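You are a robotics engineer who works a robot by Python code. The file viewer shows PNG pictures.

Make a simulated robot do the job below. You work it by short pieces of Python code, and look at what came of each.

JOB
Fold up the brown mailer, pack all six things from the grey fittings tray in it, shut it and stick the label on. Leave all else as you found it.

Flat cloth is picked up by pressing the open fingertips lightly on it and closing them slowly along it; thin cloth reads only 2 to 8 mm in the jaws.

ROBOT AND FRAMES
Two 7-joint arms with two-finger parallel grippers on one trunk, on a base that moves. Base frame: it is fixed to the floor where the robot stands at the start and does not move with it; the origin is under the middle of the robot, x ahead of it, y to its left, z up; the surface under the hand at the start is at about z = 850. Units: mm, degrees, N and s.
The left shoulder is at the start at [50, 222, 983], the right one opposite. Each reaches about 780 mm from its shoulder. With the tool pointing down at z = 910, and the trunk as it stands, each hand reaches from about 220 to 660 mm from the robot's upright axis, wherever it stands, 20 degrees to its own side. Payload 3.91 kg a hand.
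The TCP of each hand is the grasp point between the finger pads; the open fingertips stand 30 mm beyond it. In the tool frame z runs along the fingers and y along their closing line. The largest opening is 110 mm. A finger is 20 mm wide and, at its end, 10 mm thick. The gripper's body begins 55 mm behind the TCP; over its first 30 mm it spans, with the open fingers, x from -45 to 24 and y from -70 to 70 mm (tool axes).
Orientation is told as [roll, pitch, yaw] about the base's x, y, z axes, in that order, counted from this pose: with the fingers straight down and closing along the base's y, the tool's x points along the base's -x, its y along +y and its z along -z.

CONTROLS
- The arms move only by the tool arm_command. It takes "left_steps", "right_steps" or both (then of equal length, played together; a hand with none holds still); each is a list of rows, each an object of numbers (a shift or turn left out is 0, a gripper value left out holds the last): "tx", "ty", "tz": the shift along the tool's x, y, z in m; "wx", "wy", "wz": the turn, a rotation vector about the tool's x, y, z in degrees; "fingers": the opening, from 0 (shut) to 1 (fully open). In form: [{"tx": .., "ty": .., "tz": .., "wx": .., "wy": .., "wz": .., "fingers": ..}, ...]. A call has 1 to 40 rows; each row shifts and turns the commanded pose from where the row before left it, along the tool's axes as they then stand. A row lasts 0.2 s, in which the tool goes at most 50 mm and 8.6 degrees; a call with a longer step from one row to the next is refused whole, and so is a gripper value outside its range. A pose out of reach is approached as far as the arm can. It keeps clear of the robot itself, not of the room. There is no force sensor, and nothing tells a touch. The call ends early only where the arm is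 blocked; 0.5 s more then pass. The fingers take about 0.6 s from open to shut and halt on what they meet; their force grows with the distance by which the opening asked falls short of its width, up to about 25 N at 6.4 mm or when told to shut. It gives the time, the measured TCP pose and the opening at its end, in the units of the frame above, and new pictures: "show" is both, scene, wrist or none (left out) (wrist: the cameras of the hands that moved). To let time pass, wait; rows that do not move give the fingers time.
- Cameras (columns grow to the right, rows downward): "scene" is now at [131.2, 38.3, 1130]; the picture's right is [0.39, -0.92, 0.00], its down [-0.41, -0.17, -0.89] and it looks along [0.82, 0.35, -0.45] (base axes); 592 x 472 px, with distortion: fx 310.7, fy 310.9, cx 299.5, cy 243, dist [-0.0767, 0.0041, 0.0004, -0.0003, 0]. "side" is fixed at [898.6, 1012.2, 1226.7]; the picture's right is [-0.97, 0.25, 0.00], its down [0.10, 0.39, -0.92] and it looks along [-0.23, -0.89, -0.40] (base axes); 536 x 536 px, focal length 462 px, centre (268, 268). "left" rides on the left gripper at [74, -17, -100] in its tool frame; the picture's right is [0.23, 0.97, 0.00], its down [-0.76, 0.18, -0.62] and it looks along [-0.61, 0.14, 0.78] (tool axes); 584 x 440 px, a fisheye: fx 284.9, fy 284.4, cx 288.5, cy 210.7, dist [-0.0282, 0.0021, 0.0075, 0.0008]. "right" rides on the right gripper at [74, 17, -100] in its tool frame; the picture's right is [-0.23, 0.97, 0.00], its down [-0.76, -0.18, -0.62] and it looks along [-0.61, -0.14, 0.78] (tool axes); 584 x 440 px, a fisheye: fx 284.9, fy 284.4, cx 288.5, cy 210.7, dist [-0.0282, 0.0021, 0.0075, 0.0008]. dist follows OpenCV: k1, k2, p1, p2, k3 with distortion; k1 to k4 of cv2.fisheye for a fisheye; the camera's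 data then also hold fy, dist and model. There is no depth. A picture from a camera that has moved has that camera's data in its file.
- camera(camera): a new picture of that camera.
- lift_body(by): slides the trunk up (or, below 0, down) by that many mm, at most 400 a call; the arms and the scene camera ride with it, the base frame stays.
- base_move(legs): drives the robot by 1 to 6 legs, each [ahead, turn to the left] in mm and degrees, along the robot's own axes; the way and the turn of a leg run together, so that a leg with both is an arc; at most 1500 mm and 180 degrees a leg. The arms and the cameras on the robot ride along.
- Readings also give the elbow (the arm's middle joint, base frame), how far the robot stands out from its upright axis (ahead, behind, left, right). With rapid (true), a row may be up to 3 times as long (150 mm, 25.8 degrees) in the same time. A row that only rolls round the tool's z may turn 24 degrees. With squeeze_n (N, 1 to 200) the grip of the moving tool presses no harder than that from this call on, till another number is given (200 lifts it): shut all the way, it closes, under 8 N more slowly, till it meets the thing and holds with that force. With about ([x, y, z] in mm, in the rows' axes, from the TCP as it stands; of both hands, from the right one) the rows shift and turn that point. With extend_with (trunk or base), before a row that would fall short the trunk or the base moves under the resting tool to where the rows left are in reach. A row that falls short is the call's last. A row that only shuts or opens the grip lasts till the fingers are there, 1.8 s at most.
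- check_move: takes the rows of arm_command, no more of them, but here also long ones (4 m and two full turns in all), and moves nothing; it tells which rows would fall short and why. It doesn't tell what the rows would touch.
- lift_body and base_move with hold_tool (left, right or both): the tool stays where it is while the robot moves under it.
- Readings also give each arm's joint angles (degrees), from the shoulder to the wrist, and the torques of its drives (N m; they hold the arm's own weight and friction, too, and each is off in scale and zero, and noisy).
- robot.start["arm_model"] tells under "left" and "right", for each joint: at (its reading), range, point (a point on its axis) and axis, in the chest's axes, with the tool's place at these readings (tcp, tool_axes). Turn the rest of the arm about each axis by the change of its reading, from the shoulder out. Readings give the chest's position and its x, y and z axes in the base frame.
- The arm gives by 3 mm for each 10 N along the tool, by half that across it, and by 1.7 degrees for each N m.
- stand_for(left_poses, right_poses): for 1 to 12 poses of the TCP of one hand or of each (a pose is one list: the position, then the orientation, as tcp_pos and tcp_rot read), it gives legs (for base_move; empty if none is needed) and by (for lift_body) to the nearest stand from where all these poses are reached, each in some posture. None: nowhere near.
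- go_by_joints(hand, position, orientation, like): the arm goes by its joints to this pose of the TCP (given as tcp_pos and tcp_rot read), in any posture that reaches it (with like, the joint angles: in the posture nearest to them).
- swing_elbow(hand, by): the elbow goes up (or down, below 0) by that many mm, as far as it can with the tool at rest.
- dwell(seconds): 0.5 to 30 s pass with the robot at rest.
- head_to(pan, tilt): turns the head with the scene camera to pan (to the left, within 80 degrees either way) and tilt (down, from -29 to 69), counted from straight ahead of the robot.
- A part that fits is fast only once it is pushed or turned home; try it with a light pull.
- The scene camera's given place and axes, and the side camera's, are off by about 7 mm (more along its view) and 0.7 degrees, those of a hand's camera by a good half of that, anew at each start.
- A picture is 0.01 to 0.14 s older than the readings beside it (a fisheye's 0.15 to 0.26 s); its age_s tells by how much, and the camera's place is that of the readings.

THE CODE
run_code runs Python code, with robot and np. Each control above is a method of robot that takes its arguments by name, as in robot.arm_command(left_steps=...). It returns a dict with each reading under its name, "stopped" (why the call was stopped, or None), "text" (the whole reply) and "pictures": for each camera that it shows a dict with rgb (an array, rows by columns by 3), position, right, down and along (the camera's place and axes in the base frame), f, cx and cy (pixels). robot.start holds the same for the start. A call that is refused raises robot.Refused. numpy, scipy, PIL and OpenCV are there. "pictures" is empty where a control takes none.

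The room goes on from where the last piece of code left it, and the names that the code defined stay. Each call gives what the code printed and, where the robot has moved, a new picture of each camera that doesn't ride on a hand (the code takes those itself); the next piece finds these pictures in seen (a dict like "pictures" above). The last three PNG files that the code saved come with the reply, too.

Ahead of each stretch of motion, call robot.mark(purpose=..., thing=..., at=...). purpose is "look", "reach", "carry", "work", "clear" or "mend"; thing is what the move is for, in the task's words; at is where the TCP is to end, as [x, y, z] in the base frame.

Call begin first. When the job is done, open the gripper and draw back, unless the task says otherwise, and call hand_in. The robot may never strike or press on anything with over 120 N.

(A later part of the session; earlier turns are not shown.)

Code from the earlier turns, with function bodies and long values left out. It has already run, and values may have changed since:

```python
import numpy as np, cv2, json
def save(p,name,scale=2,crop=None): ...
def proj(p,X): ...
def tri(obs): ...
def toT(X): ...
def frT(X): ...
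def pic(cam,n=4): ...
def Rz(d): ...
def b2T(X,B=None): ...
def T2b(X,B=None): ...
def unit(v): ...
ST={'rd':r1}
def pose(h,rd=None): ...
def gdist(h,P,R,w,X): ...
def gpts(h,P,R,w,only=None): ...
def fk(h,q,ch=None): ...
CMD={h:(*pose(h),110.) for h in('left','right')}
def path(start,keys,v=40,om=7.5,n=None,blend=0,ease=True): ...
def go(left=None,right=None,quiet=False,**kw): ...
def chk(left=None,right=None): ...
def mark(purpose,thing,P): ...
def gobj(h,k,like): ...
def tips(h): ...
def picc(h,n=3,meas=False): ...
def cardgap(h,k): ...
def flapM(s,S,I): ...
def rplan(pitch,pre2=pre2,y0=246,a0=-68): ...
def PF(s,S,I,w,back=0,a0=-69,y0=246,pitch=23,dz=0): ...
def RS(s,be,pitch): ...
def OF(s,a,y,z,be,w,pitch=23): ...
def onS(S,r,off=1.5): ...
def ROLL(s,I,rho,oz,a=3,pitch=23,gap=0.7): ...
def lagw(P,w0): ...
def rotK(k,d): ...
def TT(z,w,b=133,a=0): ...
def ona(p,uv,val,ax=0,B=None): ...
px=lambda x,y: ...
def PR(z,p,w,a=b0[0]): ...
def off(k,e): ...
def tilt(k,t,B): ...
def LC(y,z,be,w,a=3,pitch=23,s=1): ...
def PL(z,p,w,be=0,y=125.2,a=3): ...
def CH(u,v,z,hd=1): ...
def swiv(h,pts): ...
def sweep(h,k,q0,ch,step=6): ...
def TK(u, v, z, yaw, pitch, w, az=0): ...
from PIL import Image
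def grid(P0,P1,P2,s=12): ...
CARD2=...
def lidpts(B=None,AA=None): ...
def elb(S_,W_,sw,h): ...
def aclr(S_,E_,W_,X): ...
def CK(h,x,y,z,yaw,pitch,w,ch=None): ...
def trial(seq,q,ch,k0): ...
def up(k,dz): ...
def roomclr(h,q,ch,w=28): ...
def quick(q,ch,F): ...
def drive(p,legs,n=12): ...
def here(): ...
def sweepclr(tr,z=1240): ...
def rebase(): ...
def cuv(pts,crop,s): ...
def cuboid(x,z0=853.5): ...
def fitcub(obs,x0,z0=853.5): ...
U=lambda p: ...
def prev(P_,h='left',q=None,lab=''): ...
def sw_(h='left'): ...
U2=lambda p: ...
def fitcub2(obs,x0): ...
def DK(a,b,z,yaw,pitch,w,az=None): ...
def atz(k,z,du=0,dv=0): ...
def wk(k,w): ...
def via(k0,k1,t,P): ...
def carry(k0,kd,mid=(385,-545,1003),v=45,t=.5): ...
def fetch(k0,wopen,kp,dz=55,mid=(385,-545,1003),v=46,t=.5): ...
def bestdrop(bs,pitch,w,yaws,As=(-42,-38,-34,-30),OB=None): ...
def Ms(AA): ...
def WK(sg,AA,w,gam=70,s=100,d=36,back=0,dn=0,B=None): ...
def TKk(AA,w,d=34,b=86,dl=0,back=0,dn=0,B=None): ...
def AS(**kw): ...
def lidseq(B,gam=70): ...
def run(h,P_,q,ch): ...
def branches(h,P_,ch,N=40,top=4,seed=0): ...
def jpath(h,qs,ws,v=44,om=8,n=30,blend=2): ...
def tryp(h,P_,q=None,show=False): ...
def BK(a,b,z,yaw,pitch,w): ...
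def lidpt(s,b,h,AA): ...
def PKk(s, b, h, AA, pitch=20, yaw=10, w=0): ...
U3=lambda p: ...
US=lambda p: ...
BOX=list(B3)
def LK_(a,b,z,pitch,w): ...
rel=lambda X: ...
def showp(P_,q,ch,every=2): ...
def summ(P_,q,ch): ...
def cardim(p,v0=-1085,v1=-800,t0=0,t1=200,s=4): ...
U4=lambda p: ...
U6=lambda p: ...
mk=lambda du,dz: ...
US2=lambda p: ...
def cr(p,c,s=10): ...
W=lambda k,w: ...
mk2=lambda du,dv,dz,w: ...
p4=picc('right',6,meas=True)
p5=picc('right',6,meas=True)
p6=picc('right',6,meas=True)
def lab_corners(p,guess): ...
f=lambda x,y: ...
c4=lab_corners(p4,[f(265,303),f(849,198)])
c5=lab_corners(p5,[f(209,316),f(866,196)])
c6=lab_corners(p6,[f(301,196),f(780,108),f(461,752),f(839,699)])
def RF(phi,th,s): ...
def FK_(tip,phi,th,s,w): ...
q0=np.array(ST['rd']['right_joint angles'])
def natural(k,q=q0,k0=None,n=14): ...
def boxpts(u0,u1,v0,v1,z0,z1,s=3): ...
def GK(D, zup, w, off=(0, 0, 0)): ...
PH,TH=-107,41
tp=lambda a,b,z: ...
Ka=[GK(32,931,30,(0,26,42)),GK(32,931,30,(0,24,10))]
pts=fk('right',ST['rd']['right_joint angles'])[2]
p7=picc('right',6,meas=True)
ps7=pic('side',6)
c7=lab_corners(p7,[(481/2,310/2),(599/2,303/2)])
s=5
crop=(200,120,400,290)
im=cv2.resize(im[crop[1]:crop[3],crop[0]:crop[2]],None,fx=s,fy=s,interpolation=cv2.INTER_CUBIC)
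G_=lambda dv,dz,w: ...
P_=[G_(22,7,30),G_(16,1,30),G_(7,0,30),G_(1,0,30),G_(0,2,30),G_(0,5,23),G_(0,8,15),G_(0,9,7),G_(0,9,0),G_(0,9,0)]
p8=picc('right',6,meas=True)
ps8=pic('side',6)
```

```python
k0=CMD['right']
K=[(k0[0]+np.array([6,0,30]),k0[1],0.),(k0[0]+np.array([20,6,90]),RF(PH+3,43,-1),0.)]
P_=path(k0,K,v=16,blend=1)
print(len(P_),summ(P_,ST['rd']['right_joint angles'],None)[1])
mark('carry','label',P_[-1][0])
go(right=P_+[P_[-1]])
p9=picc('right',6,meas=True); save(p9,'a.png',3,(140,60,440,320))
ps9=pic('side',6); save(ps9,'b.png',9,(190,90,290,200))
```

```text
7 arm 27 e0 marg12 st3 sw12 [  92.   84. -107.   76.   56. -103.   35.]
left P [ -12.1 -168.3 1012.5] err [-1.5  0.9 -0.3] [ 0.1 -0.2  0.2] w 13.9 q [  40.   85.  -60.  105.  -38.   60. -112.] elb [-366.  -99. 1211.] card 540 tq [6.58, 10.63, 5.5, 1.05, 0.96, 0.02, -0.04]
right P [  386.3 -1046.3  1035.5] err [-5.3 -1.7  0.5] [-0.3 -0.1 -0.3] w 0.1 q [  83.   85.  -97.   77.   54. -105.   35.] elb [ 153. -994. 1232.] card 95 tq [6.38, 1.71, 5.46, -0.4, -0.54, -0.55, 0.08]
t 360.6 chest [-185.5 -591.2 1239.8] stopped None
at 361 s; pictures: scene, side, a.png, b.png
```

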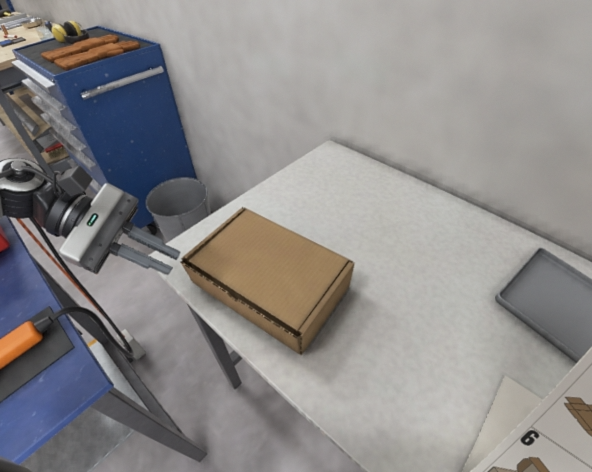

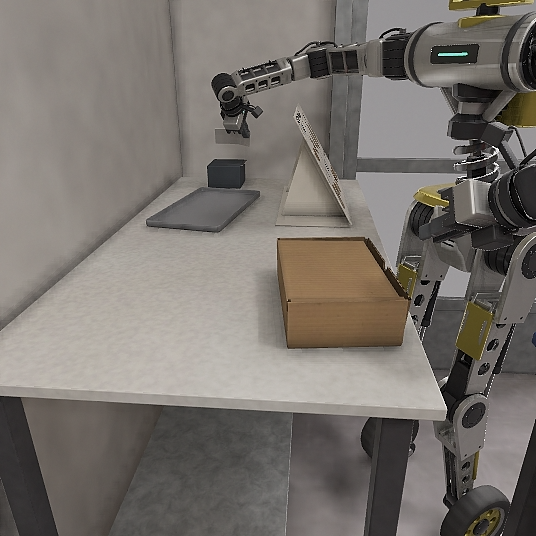

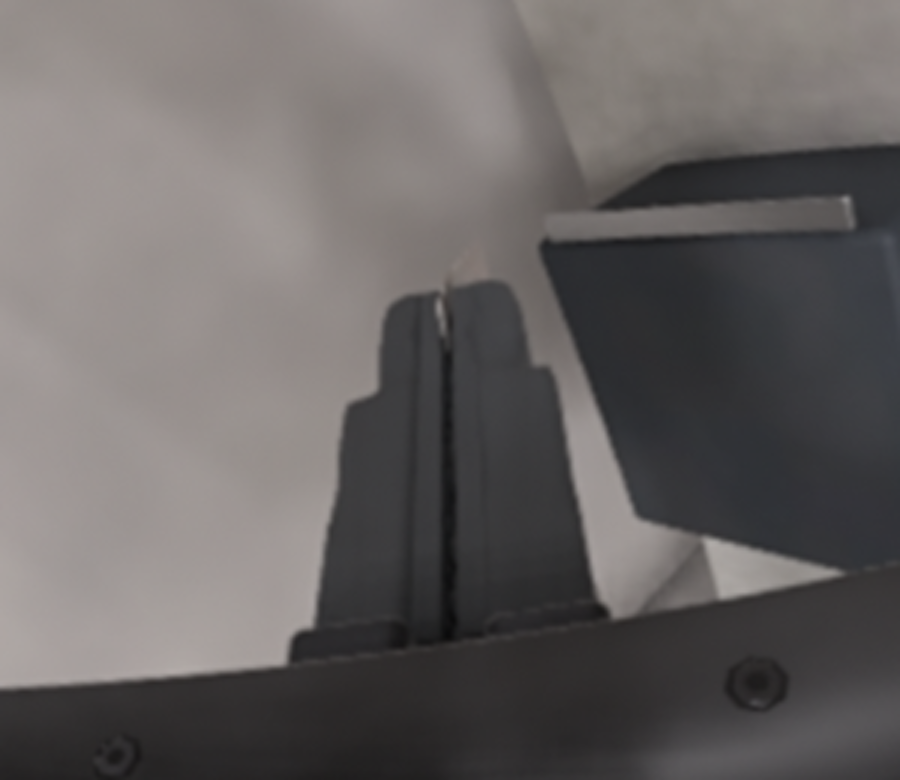

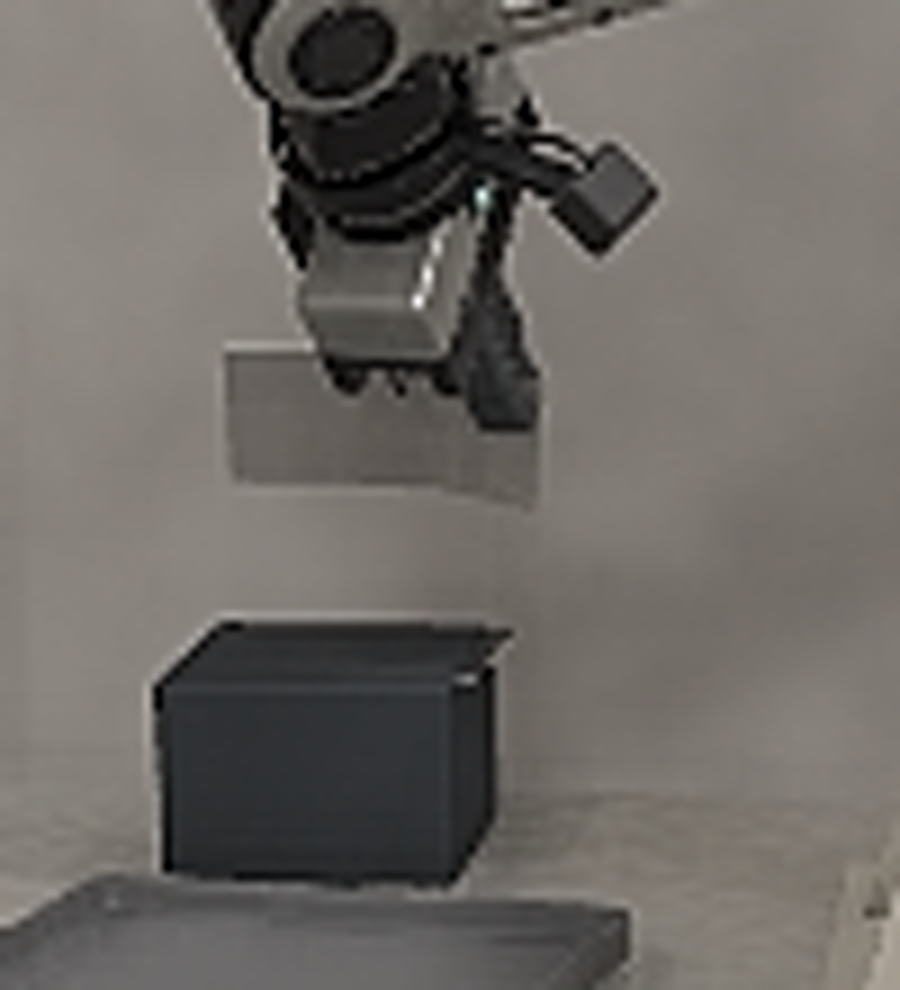

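```python
q0=np.array(ST['rd']['right_joint angles'])
KC=[FK_((420,-930,1060),-70,50,-1,0),FK_((430,-720,1070),-10,52,-1,0),FK_((340,-480,1070),45,48,-1,0),FK_(tp(30,-30,170),80,40,-1,0)]
PC=path(CMD['right'],KC,v=35,om=7.5,blend=2); qa,s_=summ(PC,q0,None); print(len(PC),s_)
for phi,th in((80,25),(80,32),(80,40),(80,50),(95,35)):
    k=FK_(tp(44,-30,84),phi,th,-1,0); q,e,pts=natural(k,qa,PC[-1])
    print('==',phi,th,'e',round(e),'arm',round(aclr(pts[1],pts[3],pts[5],CARD2)),'sw',round(swiv('right',pts)),q.round(),pts[3].round(),pts[5].round())
    e,res=sweep('right',k,q,None,step=5); last=-999
    for sw,c,qq,el in res:
        if sw-last>10 and sw>5:
            pts=fk('right',qq)[2]; print('   sw',round(sw),'arm',round(aclr(pts[1],pts[3],pts[5],CARD2)),qq.round(),el.round()); last=sw
```

```text
29 arm 47 e0 marg10 st7 sw2 [ 84.  19. -99. 108.  40. -47. -31.]
== 80 25 e 0 arm -39 sw -13 [ 58.  23. -93. 100.  -1. -32. -23.] [ 223. -731. 1088.] [ 143. -460. 1027.]
   sw 7 arm -21 [  73.   20. -113.  100.  -12.  -34.    6.] [ 246. -700. 1150.]
   sw 17 arm 6 [  81.   16. -122.  100.  -17.  -36.   21.] [ 249. -678. 1184.]
   sw 29 arm 37 [  88.   11. -132.  100.  -21.  -39.   35.] [ 244. -651. 1218.]
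   sw 42 arm 69 [  95.    4. -141.  100.  -24.  -43.   49.] [ 231. -620. 1250.]
== 80 32 e 0 arm -37 sw -8 [ 65.  22. -98. 100.  13. -36. -27.] [ 235. -713. 1117.] [ 146. -447. 1051.]
   sw 6 arm -9 [  75.   19. -110.  100.    7.  -34.  -10.] [ 247. -694. 1160.]
   sw 16 arm 19 [  83.   16. -119.  100.    1.  -34.    5.] [ 250. -675. 1194.]
   sw 27 arm 47 [  90.   12. -128.  100.   -4.  -34.   20.] [ 246. -653. 1226.]
   sw 38 arm 75 [  96.    6. -136.  100.  -10.  -35.   35.] [ 235. -629. 1257.]
   sw 49 arm 102 [ 102.   -1. -144.  100.  -15.  -37.   50.] [ 216. -601. 1284.]
== 80 40 e 0 arm -13 sw -2 [  72.   19. -101.   99.   29.  -40.  -33.] [ 243. -693. 1147.] [ 149. -429. 1075.]
   sw 6 arm 11 [  79.   17. -109.   99.   27.  -37.  -23.] [ 248. -681. 1176.]
   sw 18 arm 43 [  87.   14. -118.   99.   23.  -33.   -9.] [ 248. -662. 1214.]
   sw 29 arm 71 [  94.    9. -127.   99.   17.  -30.    6.] [ 242. -643. 1247.]
   sw 39 arm 96 [  99.    5. -134.   99.   10.  -28.   21.] [ 230. -622. 1274.]
   sw 51 arm 122 [ 105.   -2. -142.   99.    0.  -28.   41.] [ 209. -597. 1303.]
== 80 50 e 0 arm 14 sw 2 [  79.   14. -103.   95.   47.  -45.  -42.] [ 244. -667. 1177.] [ 154. -403. 1103.]
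   sw 6 arm 24 [  81.   14. -105.   95.   48.  -43.  -39.] [ 245. -663. 1188.]
   sw 16 arm 55 [  88.   11. -114.   95.   49.  -37.  -31.] [ 244. -650. 1221.]
   sw 29 arm 94 [  96.    7. -124.   95.   47.  -30.  -19.] [ 235. -629. 1262.]
   sw 41 arm 124 [ 103.    1. -133.   95.   43.  -24.   -6.] [ 219. -609. 1294.]
   sw 52 arm 148 [ 109.   -5. -141.   95.   33.  -18.   13.] [ 197. -587. 1320.]
== 95 35 e 0 arm 1 sw 6 [  76.   22. -107.   94.   42.  -18.  -52.] [ 251. -705. 1167.] [ 194. -443. 1060.]
   sw 8 arm 5 [  78.   21. -109.   94.   40.  -17.  -48.] [ 252. -702. 1173.]
   sw 18 arm 28 [  85.   18. -119.   94.   21.  -13.  -22.] [ 254. -685. 1205.]
   sw 29 arm 52 [  92.   14. -128.   94.   -9.  -12.   16.] [ 250. -665. 1236.]
   sw 41 arm 77 [  98.    8. -137.   94.  -35.  -15.   51.] [ 240. -641. 1265.]
   sw 51 arm 97 [ 102.    3. -144.   94.  -46.  -20.   70.] [ 225. -618. 1288.]
at 361 s; pictures: none, as the robot has not moved
```

```python
KC=[FK_((425,-930,1070),-70,52,-1,0),FK_((440,-720,1085),-12,56,-1,0),FK_((365,-500,1080),38,54,-1,0),FK_(tp(38,-26,175),80,42,-1,0)]
PC=path(CMD['right'],KC,v=38,om=8,blend=2); print(len(PC))
showp(PC,q0,None,2)
print(chk(right=PC))
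```

```text
27
0 [  395. -1030.  1042.] [  86.   84.  -99.   79.   54. -105.   33.] e 0 sw 9 arm 62 grip 87 wall 170
2 [ 407. -971. 1068.] [  94.   85. -100.   91.   54. -105.   27.] e 0 sw 5 arm 75 grip 78 wall 169
4 [ 415. -914. 1086.] [ 100.   84. -102.   99.   55. -104.   21.] e 0 sw 2 arm 84 grip 70 wall 173
6 [ 419. -859. 1097.] [ 102.   82. -102.  106.   56. -100.   14.] e 0 sw 1 arm 85 grip 72 wall 179
8 [ 421. -806. 1102.] [ 103.   79. -101.  110.   57.  -96.    6.] e 0 sw 1 arm 86 grip 80 wall 188
10 [ 419. -751. 1106.] [ 103.   76. -100.  113.   59.  -90.   -1.] e 0 sw 1 arm 87 grip 91 wall 199
12 [ 410. -693. 1108.] [102.  72. -99. 116.  60. -85.  -9.] e 0 sw 2 arm 88 grip 83 wall 214
14 [ 394. -631. 1108.] [101.  67. -98. 117.  61. -79. -16.] e 0 sw 2 arm 90 grip 71 wall 235
16 [ 368. -566. 1104.] [ 99.  61. -97. 118.  62. -73. -22.] e 0 sw 3 arm 93 grip 64 wall 264
18 [ 333. -501. 1097.] [ 97.  53. -97. 119.  60. -67. -26.] e 0 sw 4 arm 93 grip 71 wall 300
20 [ 292. -440. 1085.] [ 94.  45. -97. 118.  57. -62. -28.] e 0 sw 5 arm 86 grip 97 wall 342
22 [ 248. -382. 1071.] [ 91.  36. -97. 116.  52. -57. -29.] e 0 sw 4 arm 73 grip 115 wall 390
24 [ 202. -325. 1056.] [ 88.  26. -97. 111.  48. -52. -32.] e 0 sw 3 arm 62 grip 139 wall 440
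26 [ 168. -282. 1045.] [ 85.  18. -98. 105.  46. -47. -36.] e 0 sw 2 arm 52 grip 169 wall 479
every row is in reach
at 361 s; pictures: scene, side
```

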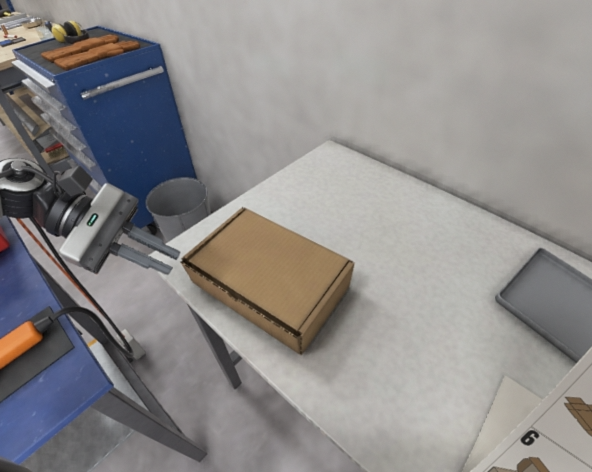

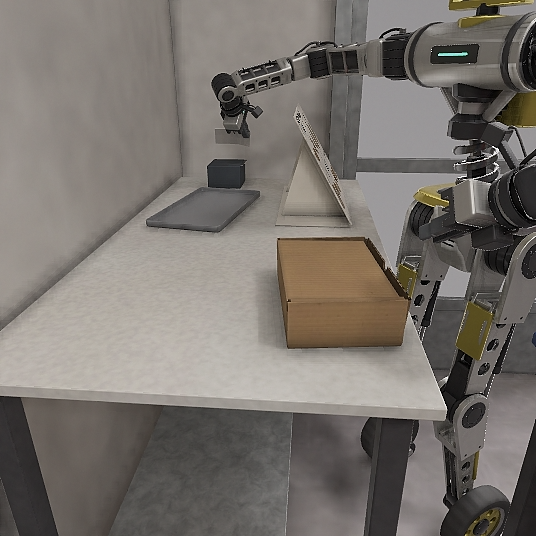

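```python
mark('carry','label',PC[-1][0])
go(right=PC[:19])
pts=fk('right',ST['rd']['right_joint angles'])[2]; print('arm-card',aclr(pts[1],pts[3],pts[5],CARD2),'sw',swiv('right',pts))
print(summ(PC[19:],np.array(ST['rd']['right_joint angles']),None)[1])
```

```text
left P [ -12.  -168.5 1012.5] err [-1.4  0.7 -0.3] [ 0.2 -0.2  0.1] w 13.9 q [  40.   85.  -60.  105.  -38.   60. -112.] elb [-363.  -96. 1212.] card 540 tq [6.71, 11.24, 5.77, 1.04, 0.93, 0.05, -0.02]
right P [ 330.8 -504.  1097.4] err [-2.3 -3.1  0.9] [ 0.2 -0.3 -0.3] w 0.1 q [ 91.  54. -90. 120.  58. -70. -27.] elb [ 245. -868. 1245.] card 124 tq [11.08, 1.06, 6.63, 0.06, -0.45, 0.13, 0.08]
t 365.3 chest [-185.1 -590.7 1240.5] stopped None
arm-card 77.88825147743239 sw 0.23312590268256997
arm 36 e0 marg25 st5 sw-2 [ 82.  19. -94. 105.  45. -50. -39.]
at 365 s; pictures: scene, side
```

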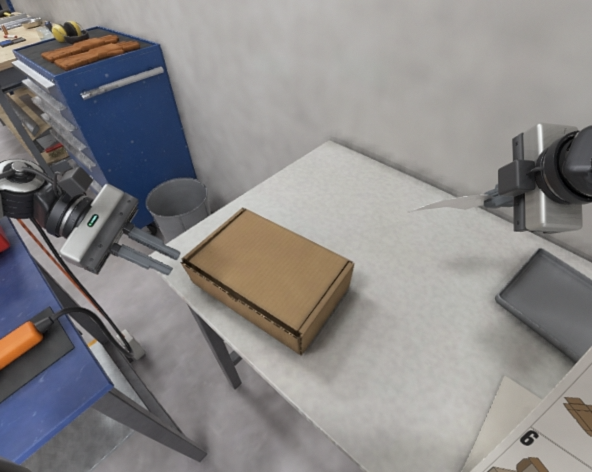

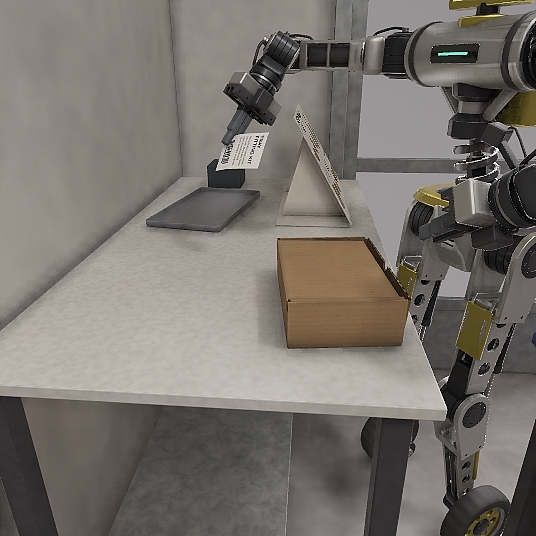

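```python
q0=np.array(ST['rd']['right_joint angles'])
e,res=sweep('right',CMD['right'],q0,None,step=4)
for sw,c,qq,el in res:
    if 8<sw<32:
        k=FK_(tp(44,-30,84),80,38,-1,0); PP=PC[19:]+path(PC[-1],[k],v=15)
        print(round(sw),qq.round(),el.round(),summ(PP,qq,None)[1])
```

```text
9 [ 103.   53. -104.  119.   62.  -64.  -24.] [ 245. -861. 1280.] arm -12 e0 marg25 st5 sw-1 [  73.   19. -103.   99.   24.  -38.  -28.]
10 [ 106.   52. -107.  119.   62.  -62.  -23.] [ 245. -860. 1288.] arm -8 e0 marg25 st5 sw1 [  74.   19. -104.   99.   24.  -38.  -26.]
12 [ 108.   52. -110.  119.   63.  -61.  -22.] [ 244. -859. 1295.] arm -5 e0 marg25 st5 sw2 [  75.   19. -105.   99.   23.  -37.  -25.]
14 [ 110.   51. -113.  119.   63.  -60.  -21.] [ 243. -858. 1302.] arm -2 e0 marg25 st5 sw3 [  75.   18. -106.   99.   23.  -37.  -24.]
16 [ 112.   51. -115.  119.   63.  -58.  -21.] [ 241. -856. 1310.] arm 1 e0 marg25 st5 sw4 [  76.   18. -107.   99.   23.  -37.  -22.]
18 [ 115.   50. -118.  119.   64.  -57.  -20.] [ 240. -854. 1318.] arm 4 e0 marg25 st5 sw5 [  77.   18. -108.   99.   22.  -36.  -21.]
20 [ 117.   49. -121.  119.   64.  -55.  -19.] [ 238. -852. 1325.] arm 6 e0 marg25 st5 sw6 [  78.   18. -109.   99.   22.  -36.  -20.]
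22 [ 119.   48. -123.  119.   65.  -54.  -18.] [ 237. -850. 1333.] arm 8 e0 marg25 st5 sw7 [  78.   18. -110.   99.   22.  -36.  -19.]
24 [ 121.   47. -126.  119.   65.  -52.  -17.] [ 235. -847. 1341.] arm 11 e0 marg23 st5 sw8 [  79.   17. -110.   99.   21.  -36.  -18.]
26 [ 123.   46. -129.  119.   66.  -50.  -16.] [ 232. -844. 1349.] arm 12 e0 marg21 st5 sw8 [  79.   17. -111.   99.   21.  -35.  -17.]
28 [ 125.   45. -131.  119.   66.  -49.  -15.] [ 230. -841. 1357.] arm 14 e0 marg19 st5 sw9 [  80.   17. -111.   99.   21.  -35.  -16.]
30 [ 127.   44. -134.  119.   66.  -47.  -14.] [ 227. -837. 1365.] arm 16 e0 marg17 st5 sw9 [  80.   17. -112.   99.   21.  -35.  -16.]
at 365 s; pictures: none, as the robot has not moved
```

```python
kpre=FK_(tp(36,-24,160),80,40,-1,0)
qa,_=summ(path(CMD['right'],[kpre],v=30),q0,None)
e,res=sweep('right',kpre,qa,None,step=3)
klay=FK_(tp(44,-30,84),80,38,-1,0)
best=None
for sw,c,qq,el in res:
    if 24<sw<42:
        print(round(sw),qq.round(),el.round(),summ(path(kpre,[klay],v=15),qq,None)[1])
        if best is None or abs(sw-36)<abs(best[0]-36): best=(sw,qq)
qs=best[1]
for t in np.linspace(0,1,9):
    q=q0+(qs-q0)*t; P,R,pts,_=fk('right',q); print(round(t,2),P.round(),R[:,2].round(2),'arm',round(aclr(pts[1],pts[3],pts[5],CARD2)),'grip',round(min(gdist('right',P,R,0,CARD2).values())))
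```

```text
25 [ 100.   13. -119.  105.   35.  -34.   -9.] [ 245. -658. 1284.] arm 23 e0 marg29 st3 sw12 [  82.   16. -114.   99.   19.  -34.  -12.]
27 [ 102.   12. -120.  105.   34.  -33.   -7.] [ 243. -656. 1290.] arm 26 e0 marg28 st3 sw13 [  83.   16. -115.   99.   19.  -34.  -11.]
28 [ 103.   11. -121.  105.   33.  -32.   -5.] [ 241. -653. 1296.] arm 28 e0 marg27 st3 sw14 [  83.   15. -116.   99.   19.  -34.  -10.]
30 [ 104.   11. -122.  105.   33.  -32.   -3.] [ 239. -651. 1301.] arm 31 e0 marg26 st3 sw15 [  84.   15. -117.   99.   18.  -34.   -9.]
32 [ 105.   10. -124.  105.   32.  -31.   -1.] [ 237. -648. 1307.] arm 33 e0 marg25 st4 sw16 [  85.   15. -117.   99.   18.  -33.   -8.]
33 [ 106.    9. -125.  105.   31.  -30.    2.] [ 234. -645. 1312.] arm 35 e0 marg23 st4 sw16 [  85.   15. -118.   99.   17.  -33.   -7.]
35 [ 107.    9. -126.  105.   30.  -30.    4.] [ 232. -643. 1317.] arm 37 e0 marg22 st4 sw17 [  86.   14. -118.   99.   17.  -33.   -6.]
36 [ 108.    8. -127.  105.   29.  -29.    6.] [ 229. -640. 1321.] arm 39 e0 marg21 st4 sw18 [  86.   14. -119.   99.   17.  -33.   -5.]
38 [ 109.    7. -128.  105.   28.  -29.    8.] [ 227. -638. 1326.] arm 40 e0 marg20 st4 sw18 [  86.   14. -119.   99.   16.  -33.   -4.]
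39 [ 110.    6. -129.  105.   27.  -28.   11.] [ 224. -635. 1330.] arm 42 e0 marg20 st4 sw19 [  87.   14. -120.   99.   16.  -33.   -3.]
41 [ 111.    6. -130.  105.   25.  -27.   13.] [ 221. -633. 1334.] arm 43 e0 marg19 st4 sw20 [  87.   14. -120.   99.   16.  -33.   -2.]
0.0 [ 332. -504. 1097.] [ 0.5  0.4 -0.8] arm 78 grip 68
0.12 [ 320. -463. 1094.] [ 0.5  0.5 -0.8] arm 85 grip 92
0.25 [ 305. -424. 1089.] [ 0.5  0.5 -0.7] arm 87 grip 101
0.38 [ 286. -389. 1084.] [ 0.4  0.6 -0.7] arm 88 grip 109
0.5 [ 263. -358. 1077.] [ 0.4  0.7 -0.7] arm 92 grip 117
0.62 [ 239. -331. 1069.] [ 0.3  0.7 -0.6] arm 99 grip 126
0.75 [ 214. -309. 1058.] [ 0.3  0.7 -0.6] arm 108 grip 138
0.88 [ 189. -292. 1045.] [ 0.2  0.8 -0.6] arm 120 grip 150
1.0 [ 165. -281. 1029.] [ 0.1  0.8 -0.6] arm 133 grip 162
at 365 s; pictures: none, as the robot has not moved
```

```python
mark('carry','label',kpre[0])
gobj('right',kpre,qs)
pts=fk('right',ST['rd']['right_joint angles'])[2]; print('arm-card',aclr(pts[1],pts[3],pts[5],CARD2),'sw',swiv('right',pts))
pA=pic('scene',6); pB=pic('side',6); pL=picc('left',4,meas=True); pR=picc('right',4,meas=True)
save(pA,'a.png',4,(150,130,430,370)); save(pB,'b.png',5,(240,130,460,360))
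Image.fromarray(np.hstack([pL['rgb'],pR['rgb']])).save('c.png')
```

```text
left P [ -12.2 -168.3 1012.7] err [-1.6  0.8 -0.1] [ 0.2 -0.2  0.1] w 13.9 q [  40.   85.  -60.  105.  -38.   60. -111.] elb [-366.  -97. 1208.] card 540 tq [6.81, 10.94, 5.59, 1.03, 0.99, 0.04, -0.05]
right P [ 164.9 -281.  1030.1] err [-0.5 -0.   0.8] [ 0.1 -0.1 -0.1] w 0.1 q [ 108.    8. -126.  105.   30.  -30.    4.] elb [ 232. -641. 1316.] card 166 tq [12.22, 1.44, 5.96, -1.64, -0.24, -0.13, 0.02]
t 367.6 chest [-185.8 -590.4 1237.8] stopped None
arm-card 130.11319421408692 sw 35.04054235592883
at 368 s; pictures: scene, side, a.png, b.png, c.png
```

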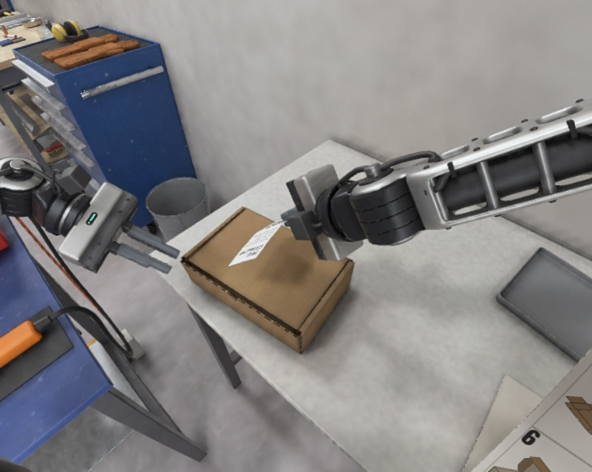

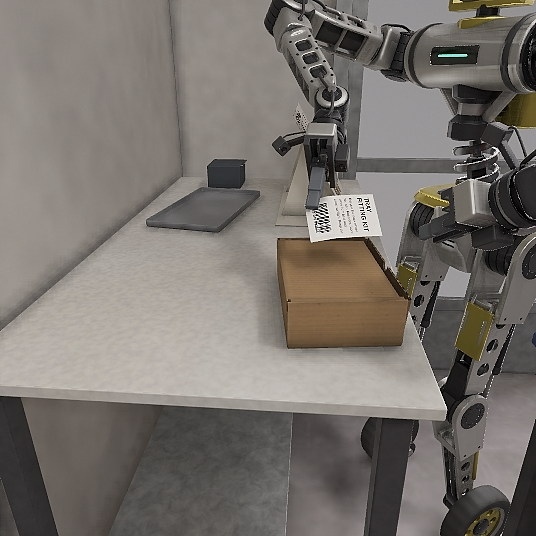

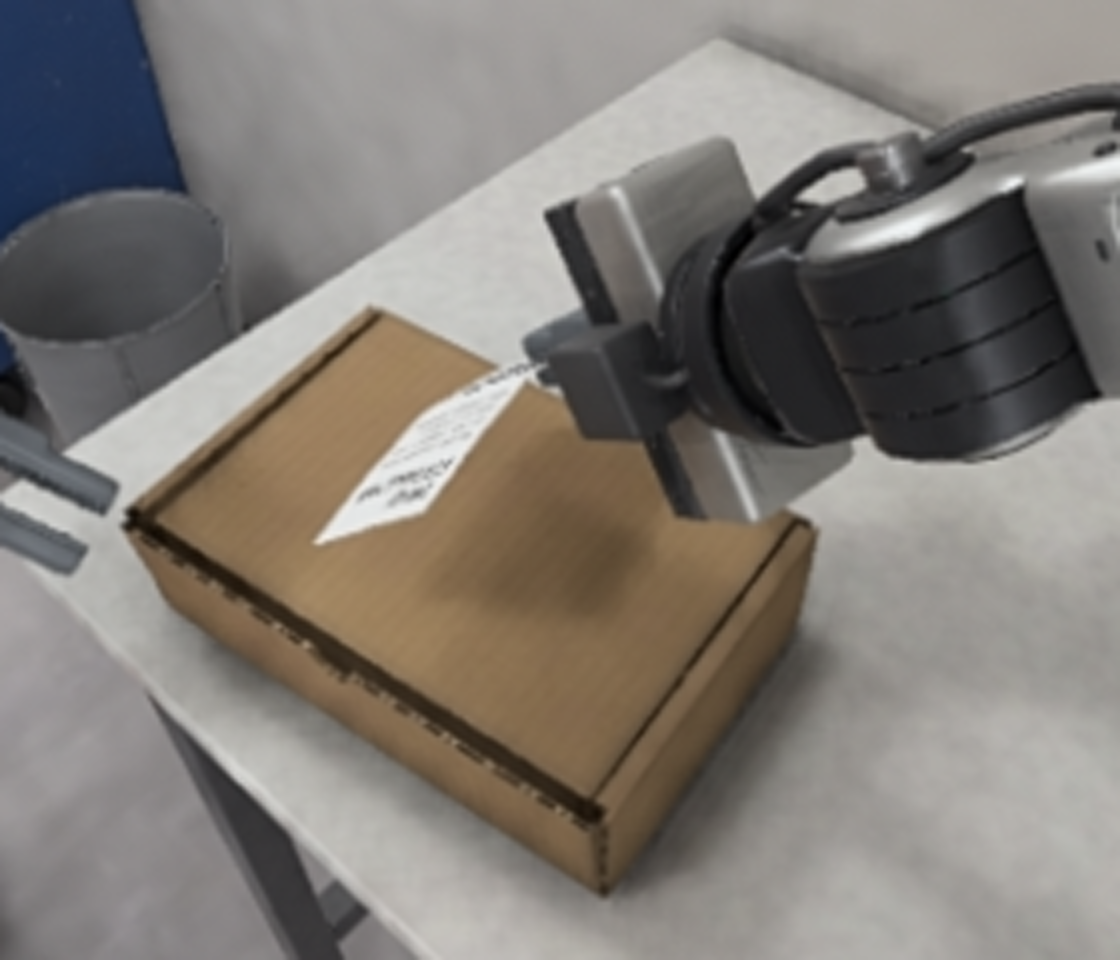

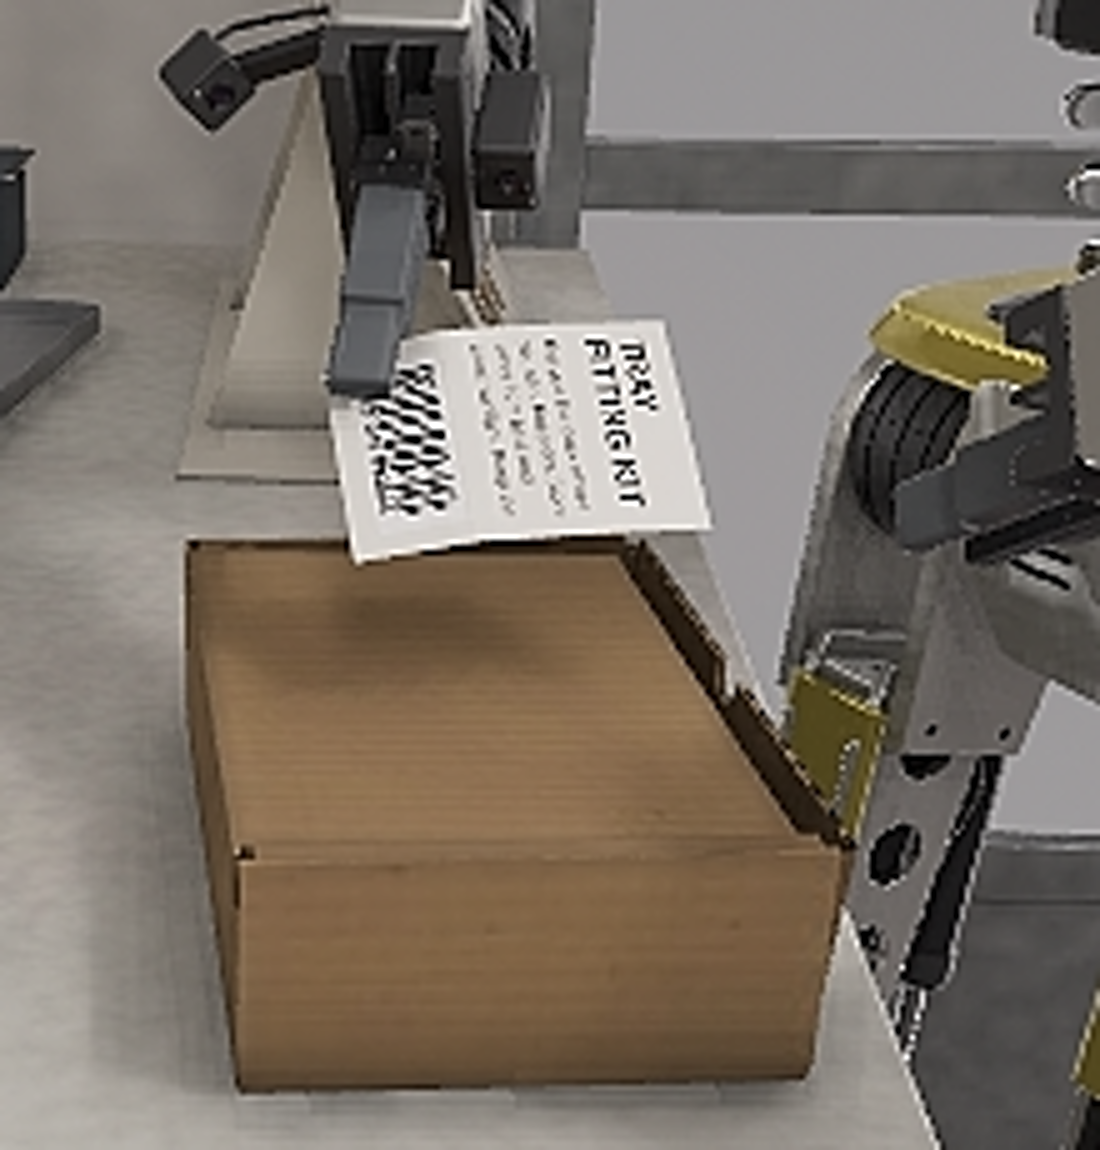

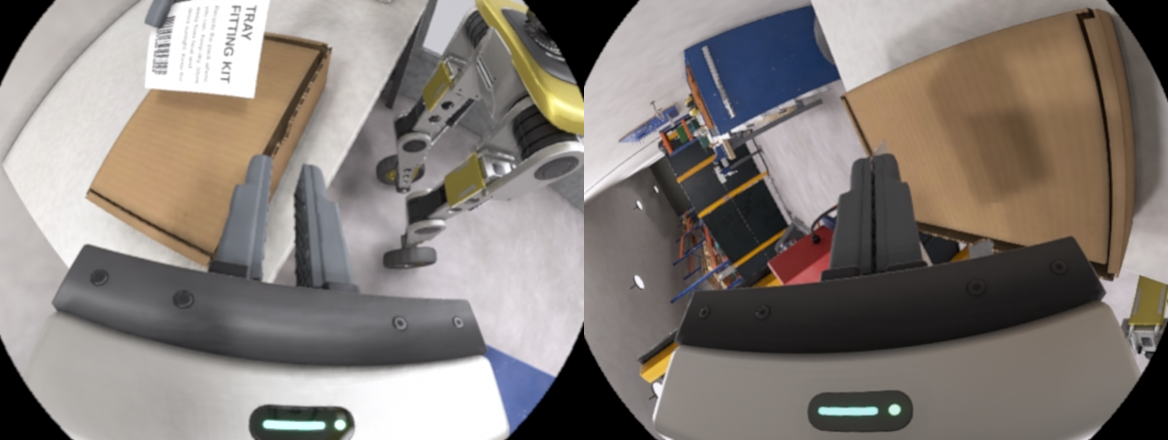

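```python
fa=lambda x,y:(x/4+150-.375,y/4+130-.375); fb=lambda x,y:(x/5+240-.4,y/5+130-.4)
cL=lab_corners(pL,[(252,97),(145,87)]); print(cL)
X1,e1=tri([(pA,fa(424,514)),(pB,fb(663,322))]); X2,e2=tri([(pA,fa(312,546)),(pB,fb(711,526)),(pL,cL[0])]); X3,e3=tri([(pB,fb(356,563)),(pL,cL[1])])
P,R=pose('right')
for X,e in((X1,e1),(X2,e2),(X3,e3)): print(T2b(toT(X)).round(1),'tool',((toT(X)-P)@R).round(1),e)
print('tip',T2b(P+30*R[:,2]).round(1),np.linalg.norm(X1-X2),np.linalg.norm(X2-X3))
def ovl(p,pts,crop,s):
    im=cv2.resize(p['rgb'][crop[1]:crop[3],crop[0]:crop[2]],None,fx=s,fy=s,interpolation=cv2.INTER_CUBIC)
    for X in pts:
        uv=proj(p,frT(np.array(X,float)))[0]; cv2.circle(im,(int((uv[0]+.5-crop[0])*s),int((uv[1]+.5-crop[1])*s)),3,(255,0,0),-1)
    return im
LC=[b2T(x) for x in[(81,117,75),(81,-117,75),(-78,117,70.5),(-78,-117,70.5)]]+[P+30*R[:,2]]
Image.fromarray(ovl(pA,LC,(150,130,430,370),4)).save('a.png'); Image.fromarray(ovl(pB,LC,(240,130,460,360),5)).save('b.png')
```

```text
[[253.2  97.8]
 [145.   87. ]]
[-67.6 -46.3 178.7] tool [-91.8  19.7 -21.6] [array([ 0.2, -0.1]), array([0.2, 0.1])]
[-73.3   9.7 128.3] tool [-114.    25.1   50.4] [array([ 0.5, -1. ]), array([0., 0.]), array([2.1, 1. ])]
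[ 39.6  16.6 121.7] tool [-8.4  4.4 85.7] [array([-0.4, -0.7]), array([0.6, 1.2])]
tip [ 35.6 -24.  160.9] 75.55322243730485 113.2864775651404
at 368 s; pictures: a.png, b.png
```

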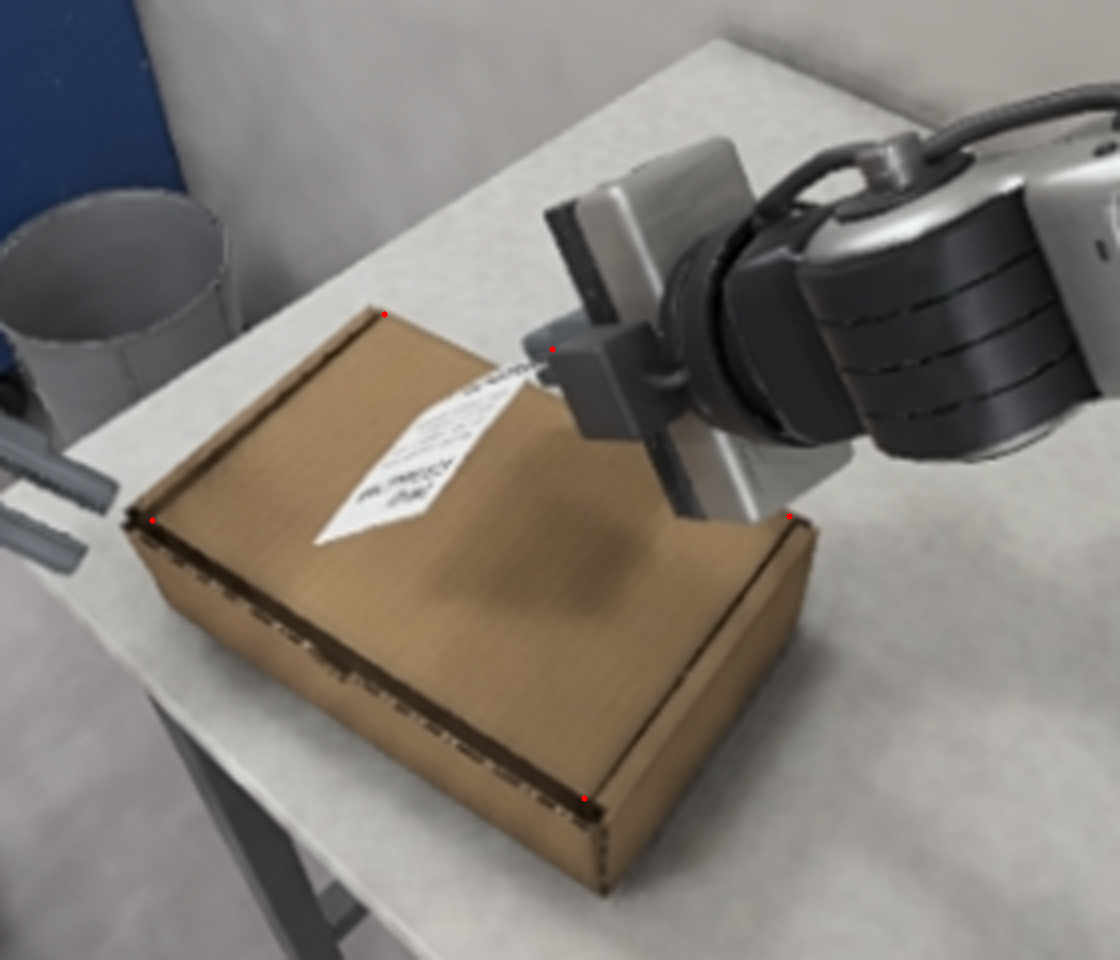

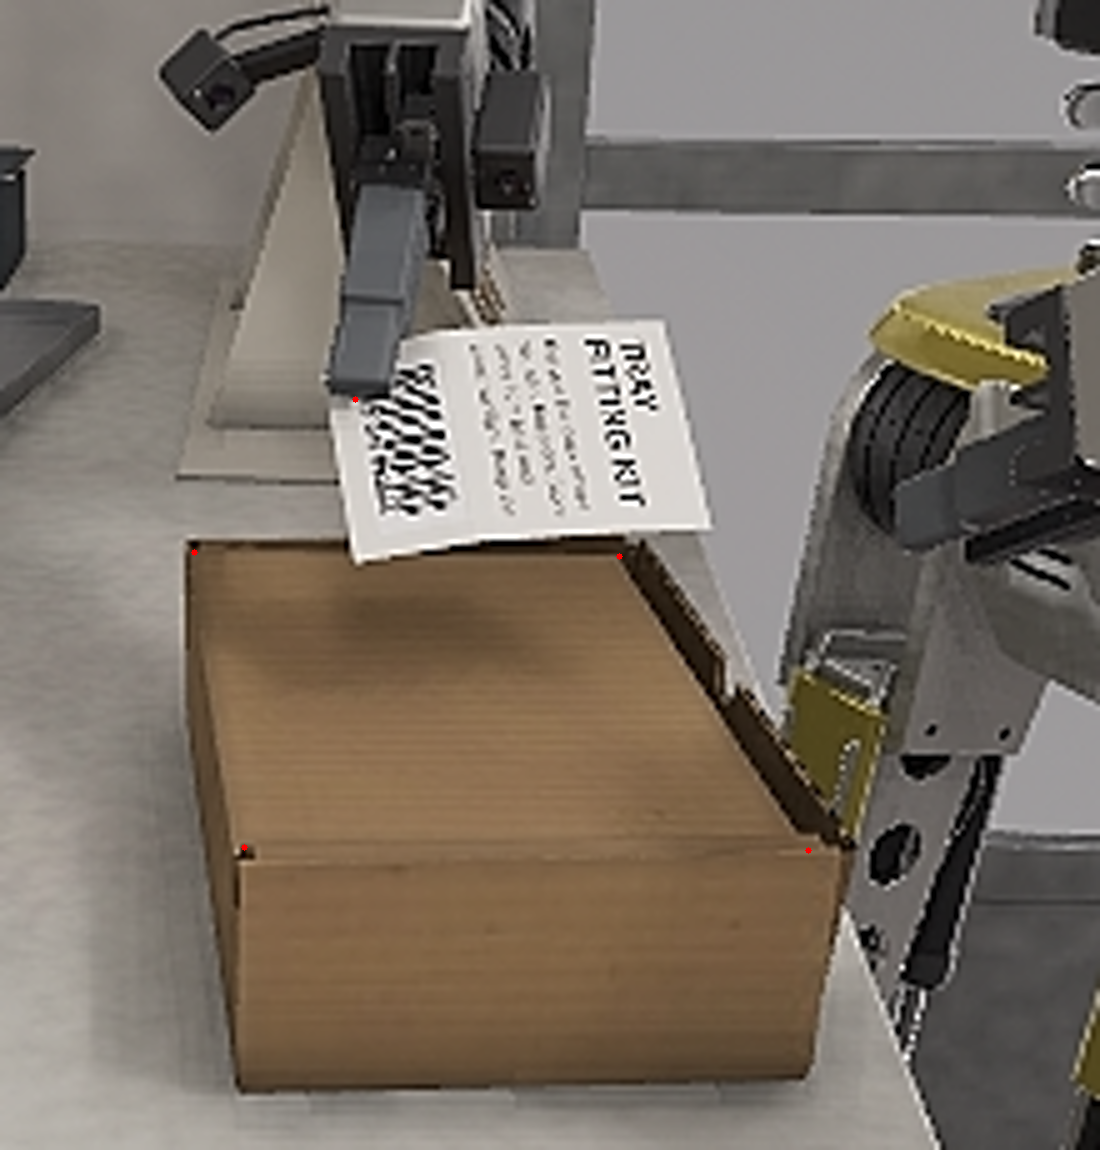

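```python
Pm,Rm=pose('right')
loc=lambda X:(toT(X)-Pm)@Rm
L1,L2,L3=loc(X1),loc(X2),loc(X3)
lidz=lambda a:75+(a-81)*(4.5/159)
RB=Rz(BOX[2]); ea=RB@unit(np.array([1,0,4.5/159])); eb=RB@np.array([0,1.,0]); en=np.cross(ea,eb)
def Rlay(tilt):
    l=unit(L3-L2); w=unit((L2-L1)-l*((L2-L1)@l)); A=np.c_[l,w,np.cross(l,w)]
    t=np.radians(tilt); w2=eb*np.cos(t)-en*np.sin(t); return np.c_[ea,w2,np.cross(ea,w2)]@A.T
R1=Rlay(39); print('tool z',(RB.T@R1[:,2]).round(2),'x',(RB.T@R1[:,0]).round(2))
tipl=np.array([0,0,30.]); da=(tipl-(L2+L3)/2)@unit(L3-L2); print('tip from mid',da, 'edge rel tip',(RB.T@R1@((L2+L3)/2-tipl)).round(1))
AT=1.5+da
def RK(b,h,w=0,R=None,da=0):
    R=R1 if R is None else R
    return (b2T((AT+da,b,lidz(AT)+h))-R@tipl,R,float(w))
BXP=b2T(boxpts(-86,84,-127,127,40,76,4)); BXP=BXP[T2b(BXP)[:,2]>0]
Bb=T2b(BXP); Bb[:,2]=np.where((Bb[:,2]>70)&(np.abs(Bb[:,1])<117)&(Bb[:,0]>-78),lidz(Bb[:,0]),Bb[:,2]); BXP=b2T(Bb)
for h in(12,14):
    k=RK(-35.5,h); print(h,{n:round(float(x),1) for n,x in gdist('right',*k,BXP).items() if x<40},'low',((gpts('right',*k,only=['tip+'])-b2T((AT,0,lidz(AT))))@en).min().round(1))
KR=[RK(-23,52),RK(-23.5,38),RK(-30,26),RK(-35.5,13)]
PR=path(CMD['right'],KR,v=12,blend=1); print(len(PR),summ(PR,np.array(ST['rd']['right_joint angles']),None)[1])
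# left: y along the lid's depth, camera to the right
def RL(lean):
    t=np.radians(lean); z=-en*np.cos(t)-eb*np.sin(t); y=-ea; return np.c_[np.cross(y,z),y,z]
def LP_(a,b,h,lean,w):
    R=RL(lean); k=(b2T((a,b,lidz(a)))-R@tipl,R,float(w)); low=((gpts('left',*k,only=['tip+','tip-'])-b2T((a,b,lidz(a))))@en).min()
    return (k[0]+en*(h-low),R,float(w))
print(RL(0).round(2),CMD['left'][1].round(2))
ql=np.array(ST['rd']['left_joint angles'])
def gg(kl,kr): 
    d=gdist('left',*kl,gpts('right',*kr)); n=min(d,key=d.get); return n,round(float(d[n]))
for lean in(20,30,40):
    kl=LP_(1.5,8,0,lean,0); PL=path(CMD['left'],[LP_(1.5,20,45,lean,0),kl],v=30); prev(PL,'left',ql,f'lean {lean}'); print(gg(kl,KR[-1]),gg(LP_(1.5,20,45,lean,0),KR[-1]))
q=prev(path(CMD['left'],[LP_(1.5,8,0,30,0),LP_(1.5,-11,0,0,0),LP_(1.5,-48,0,0,0)],v=30),'left',ql,'vert')
```

```text
tool z [ 0.3  0.8 -0.6] x [ 0.9 -0.4  0.1]
tip from mid 47.92495075726847 edge rel tip [-46.9  42.1 -38. ]
12 {'tip+': 2.8, 'fin+': 15.5, 'tip-': 11.8, 'fin-': 29.2, 'body': -1.7} low 2.7
14 {'tip+': 4.8, 'fin+': 17.5, 'tip-': 13.8, 'fin-': 31.2, 'body': -0.0} low 4.7
8 arm 27 e0 marg23 st4 sw15 [  84.   15. -118.  102.   11.  -41.   -3.]
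[[ 0.1 -1.   0. ]
 [-1.  -0.1  0. ]
 [ 0.  -0.  -1. ]] [[ 0.  -0.9  0.5]
 [-0.6 -0.4 -0.7]
 [ 0.8 -0.3 -0.6]]
lean 20 rows 8 e 0.1 arm-card 457 arm-lid 59 grip-card 364 grip-lid 22 grip-walls 52 marg 30 sw -12 [ 64.  44. -72.  91. -90.  80. -70.]
('cam', 19) ('tip-', 56)
lean 30 rows 8 e 0.1 arm-card 490 arm-lid 59 grip-card 391 grip-lid 20 grip-walls 53 marg 32 sw -13 [ 62.  45. -70.  86. -80.  79. -79.]
('tip-', 41) ('tip-', 58)
lean 40 rows 8 e 0.0 arm-card 495 arm-lid 56 grip-card 416 grip-lid 18 grip-walls 39 marg 32 sw -13 [ 59.  45. -69.  79. -70.  79. -88.]
('tip-', 41) ('tip-', 61)
vert rows 12 e 0.1 arm-card 327 arm-lid 59 grip-card 260 grip-lid 20 grip-walls 32 marg 29 sw -7 [  73.   33.  -87.  101. -106.   86.  -44.]
at 368 s; pictures: none, as the robot has not moved
```

```python
for tilt in(42,45,48):
    R1=Rlay(tilt); er=RB.T@R1@((L2+L3)/2-tipl)
    k=RK(-36,12.5)
    print(tilt,'z',np.degrees(np.arcsin(-R1[2,2])).round(1),er.round(1),{n:round(float(x),1) for n,x in gdist('right',*k,BXP).items() if x<30},summ(path(CMD['right'],[RK(-24,45),k],v=12),np.array(ST['rd']['right_joint angles']),None)[1])
```

```text
42 z 38.1 [-46.8  40.1 -40.1] {'tip+': 3.6, 'fin+': 17.5, 'tip-': 12.1, 'body': 2.7} arm 38 e0 marg22 st3 sw17 [  86.   14. -118.  102.   17.  -42.   -6.]
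45 z 40.8 [-46.8  38.1 -42.2] {'tip+': 3.9, 'fin+': 18.9, 'tip-': 11.9, 'body': 7.1} arm 50 e0 marg22 st3 sw18 [  88.   12. -119.  101.   23.  -42.   -9.]
48 z 43.5 [-46.7  35.9 -44.1] {'tip+': 4.2, 'fin+': 20.3, 'tip-': 11.7, 'body': 11.6} arm 60 e0 marg22 st3 sw20 [  90.   10. -119.  100.   29.  -43.  -12.]
at 368 s; pictures: none, as the robot has not moved
```

```python
R1=Rlay(46)
KR=[RK(-19.5,54),RK(-19.5,43),RK(-28.5,31),RK(-33,21),RK(-35.5,13)]
PR=path(CMD['right'],KR[:1],v=14,ease=False)+[RK(-19.5,45),RK(-23,38),RK(-28.5,31),RK(-32,24),RK(-34.5,17),RK(-35.5,13)]
kl1=LP_(1.5,8,30,30,0)
PL=path(CMD['left'],[LP_(-15,40,70,35,0),kl1],n=len(PR),blend=1)
print(len(PR),summ(PR,np.array(ST['rd']['right_joint angles']),None)[1]); prev(PL,'left',ql)
for a,b in zip(PL,PR):
    LB=np.array([L1,L2,L3,(L2+L3)/2,(L1+L2)/2,(L1+L3)/2,.75*L2+.25*L3])@b[1].T+b[0]
    print(gg(a,b),round(min(gdist('left',*a,LB).values())),end='; ')
print(chk(left=PL,right=PR))
```

```text
9 arm 51 e0 marg22 st3 sw18 [  88.   12. -118.  101.   25.  -43.  -11.]
 rows 9 e 0.0 arm-card 493 arm-lid 62 grip-card 394 grip-lid 23 grip-walls 63 marg 30 sw -13 [ 65.  46. -70.  88. -79.  81. -76.]
('tip-', 148) 72; ('tip-', 130) 71; ('tip-', 111) 73; ('tip-', 97) 72; ('fin-', 86) 76; ('fin-', 79) 78; ('tip-', 67) 71; ('tip-', 52) 55; ('tip-', 43) 48; every row is in reach
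at 368 s; pictures: scene, side
```

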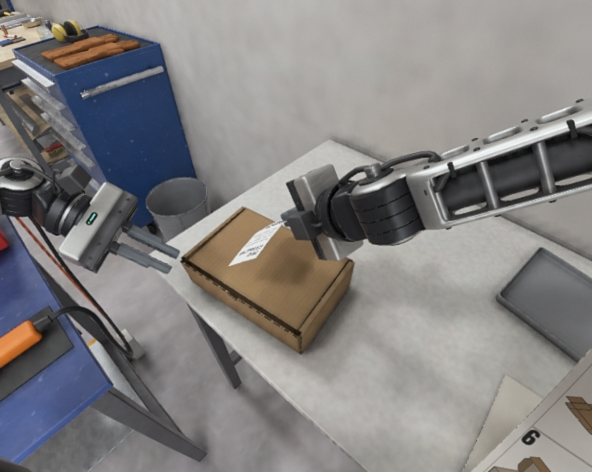

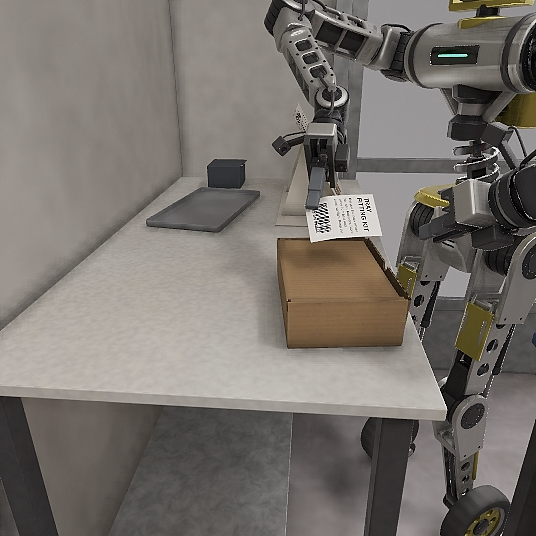

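```python
PL=[(k[0],k[1],0.) for k in PL]
mark('carry','label',PR[-1][0])
go(left=PL,right=PR)
pA=pic('scene',6); pB=pic('side',6); pL=picc('left',4,meas=True); pR=picc('right',4,meas=True)
save(pA,'a.png',5,(165,170,385,370)); save(pB,'b.png',7,(265,190,425,320))
Image.fromarray(np.hstack([pL['rgb'],pR['rgb']])).save('c.png')
```

```text
left P [ 125.1 -214.8  984.6] err [-2.3  1.6  0.9] [-0.2 -0.2  0.2] w 0.1 q [ 64.  47. -68.  88. -79.  82. -76.] elb [-178.  -97. 1148.] card 540 tq [12.41, 2.7, 6.02, 1.51, 0.57, -0.16, -0.01]
right P [ 178.2 -289.7  957.9] err [ 1.4 -0.5  0.8] [-0.1 -0.3 -0.2] w 0.1 q [  98.    5. -129.  101.   22.  -38.    5.] elb [ 232. -627. 1267.] card 130 tq [12.88, 1.21, 5.66, -0.73, -0.4, -0.32, 0.06]
t 369.7 chest [-185.8 -590.4 1237.9] stopped None
at 370 s; pictures: scene, side, a.png, b.png, c.png
```

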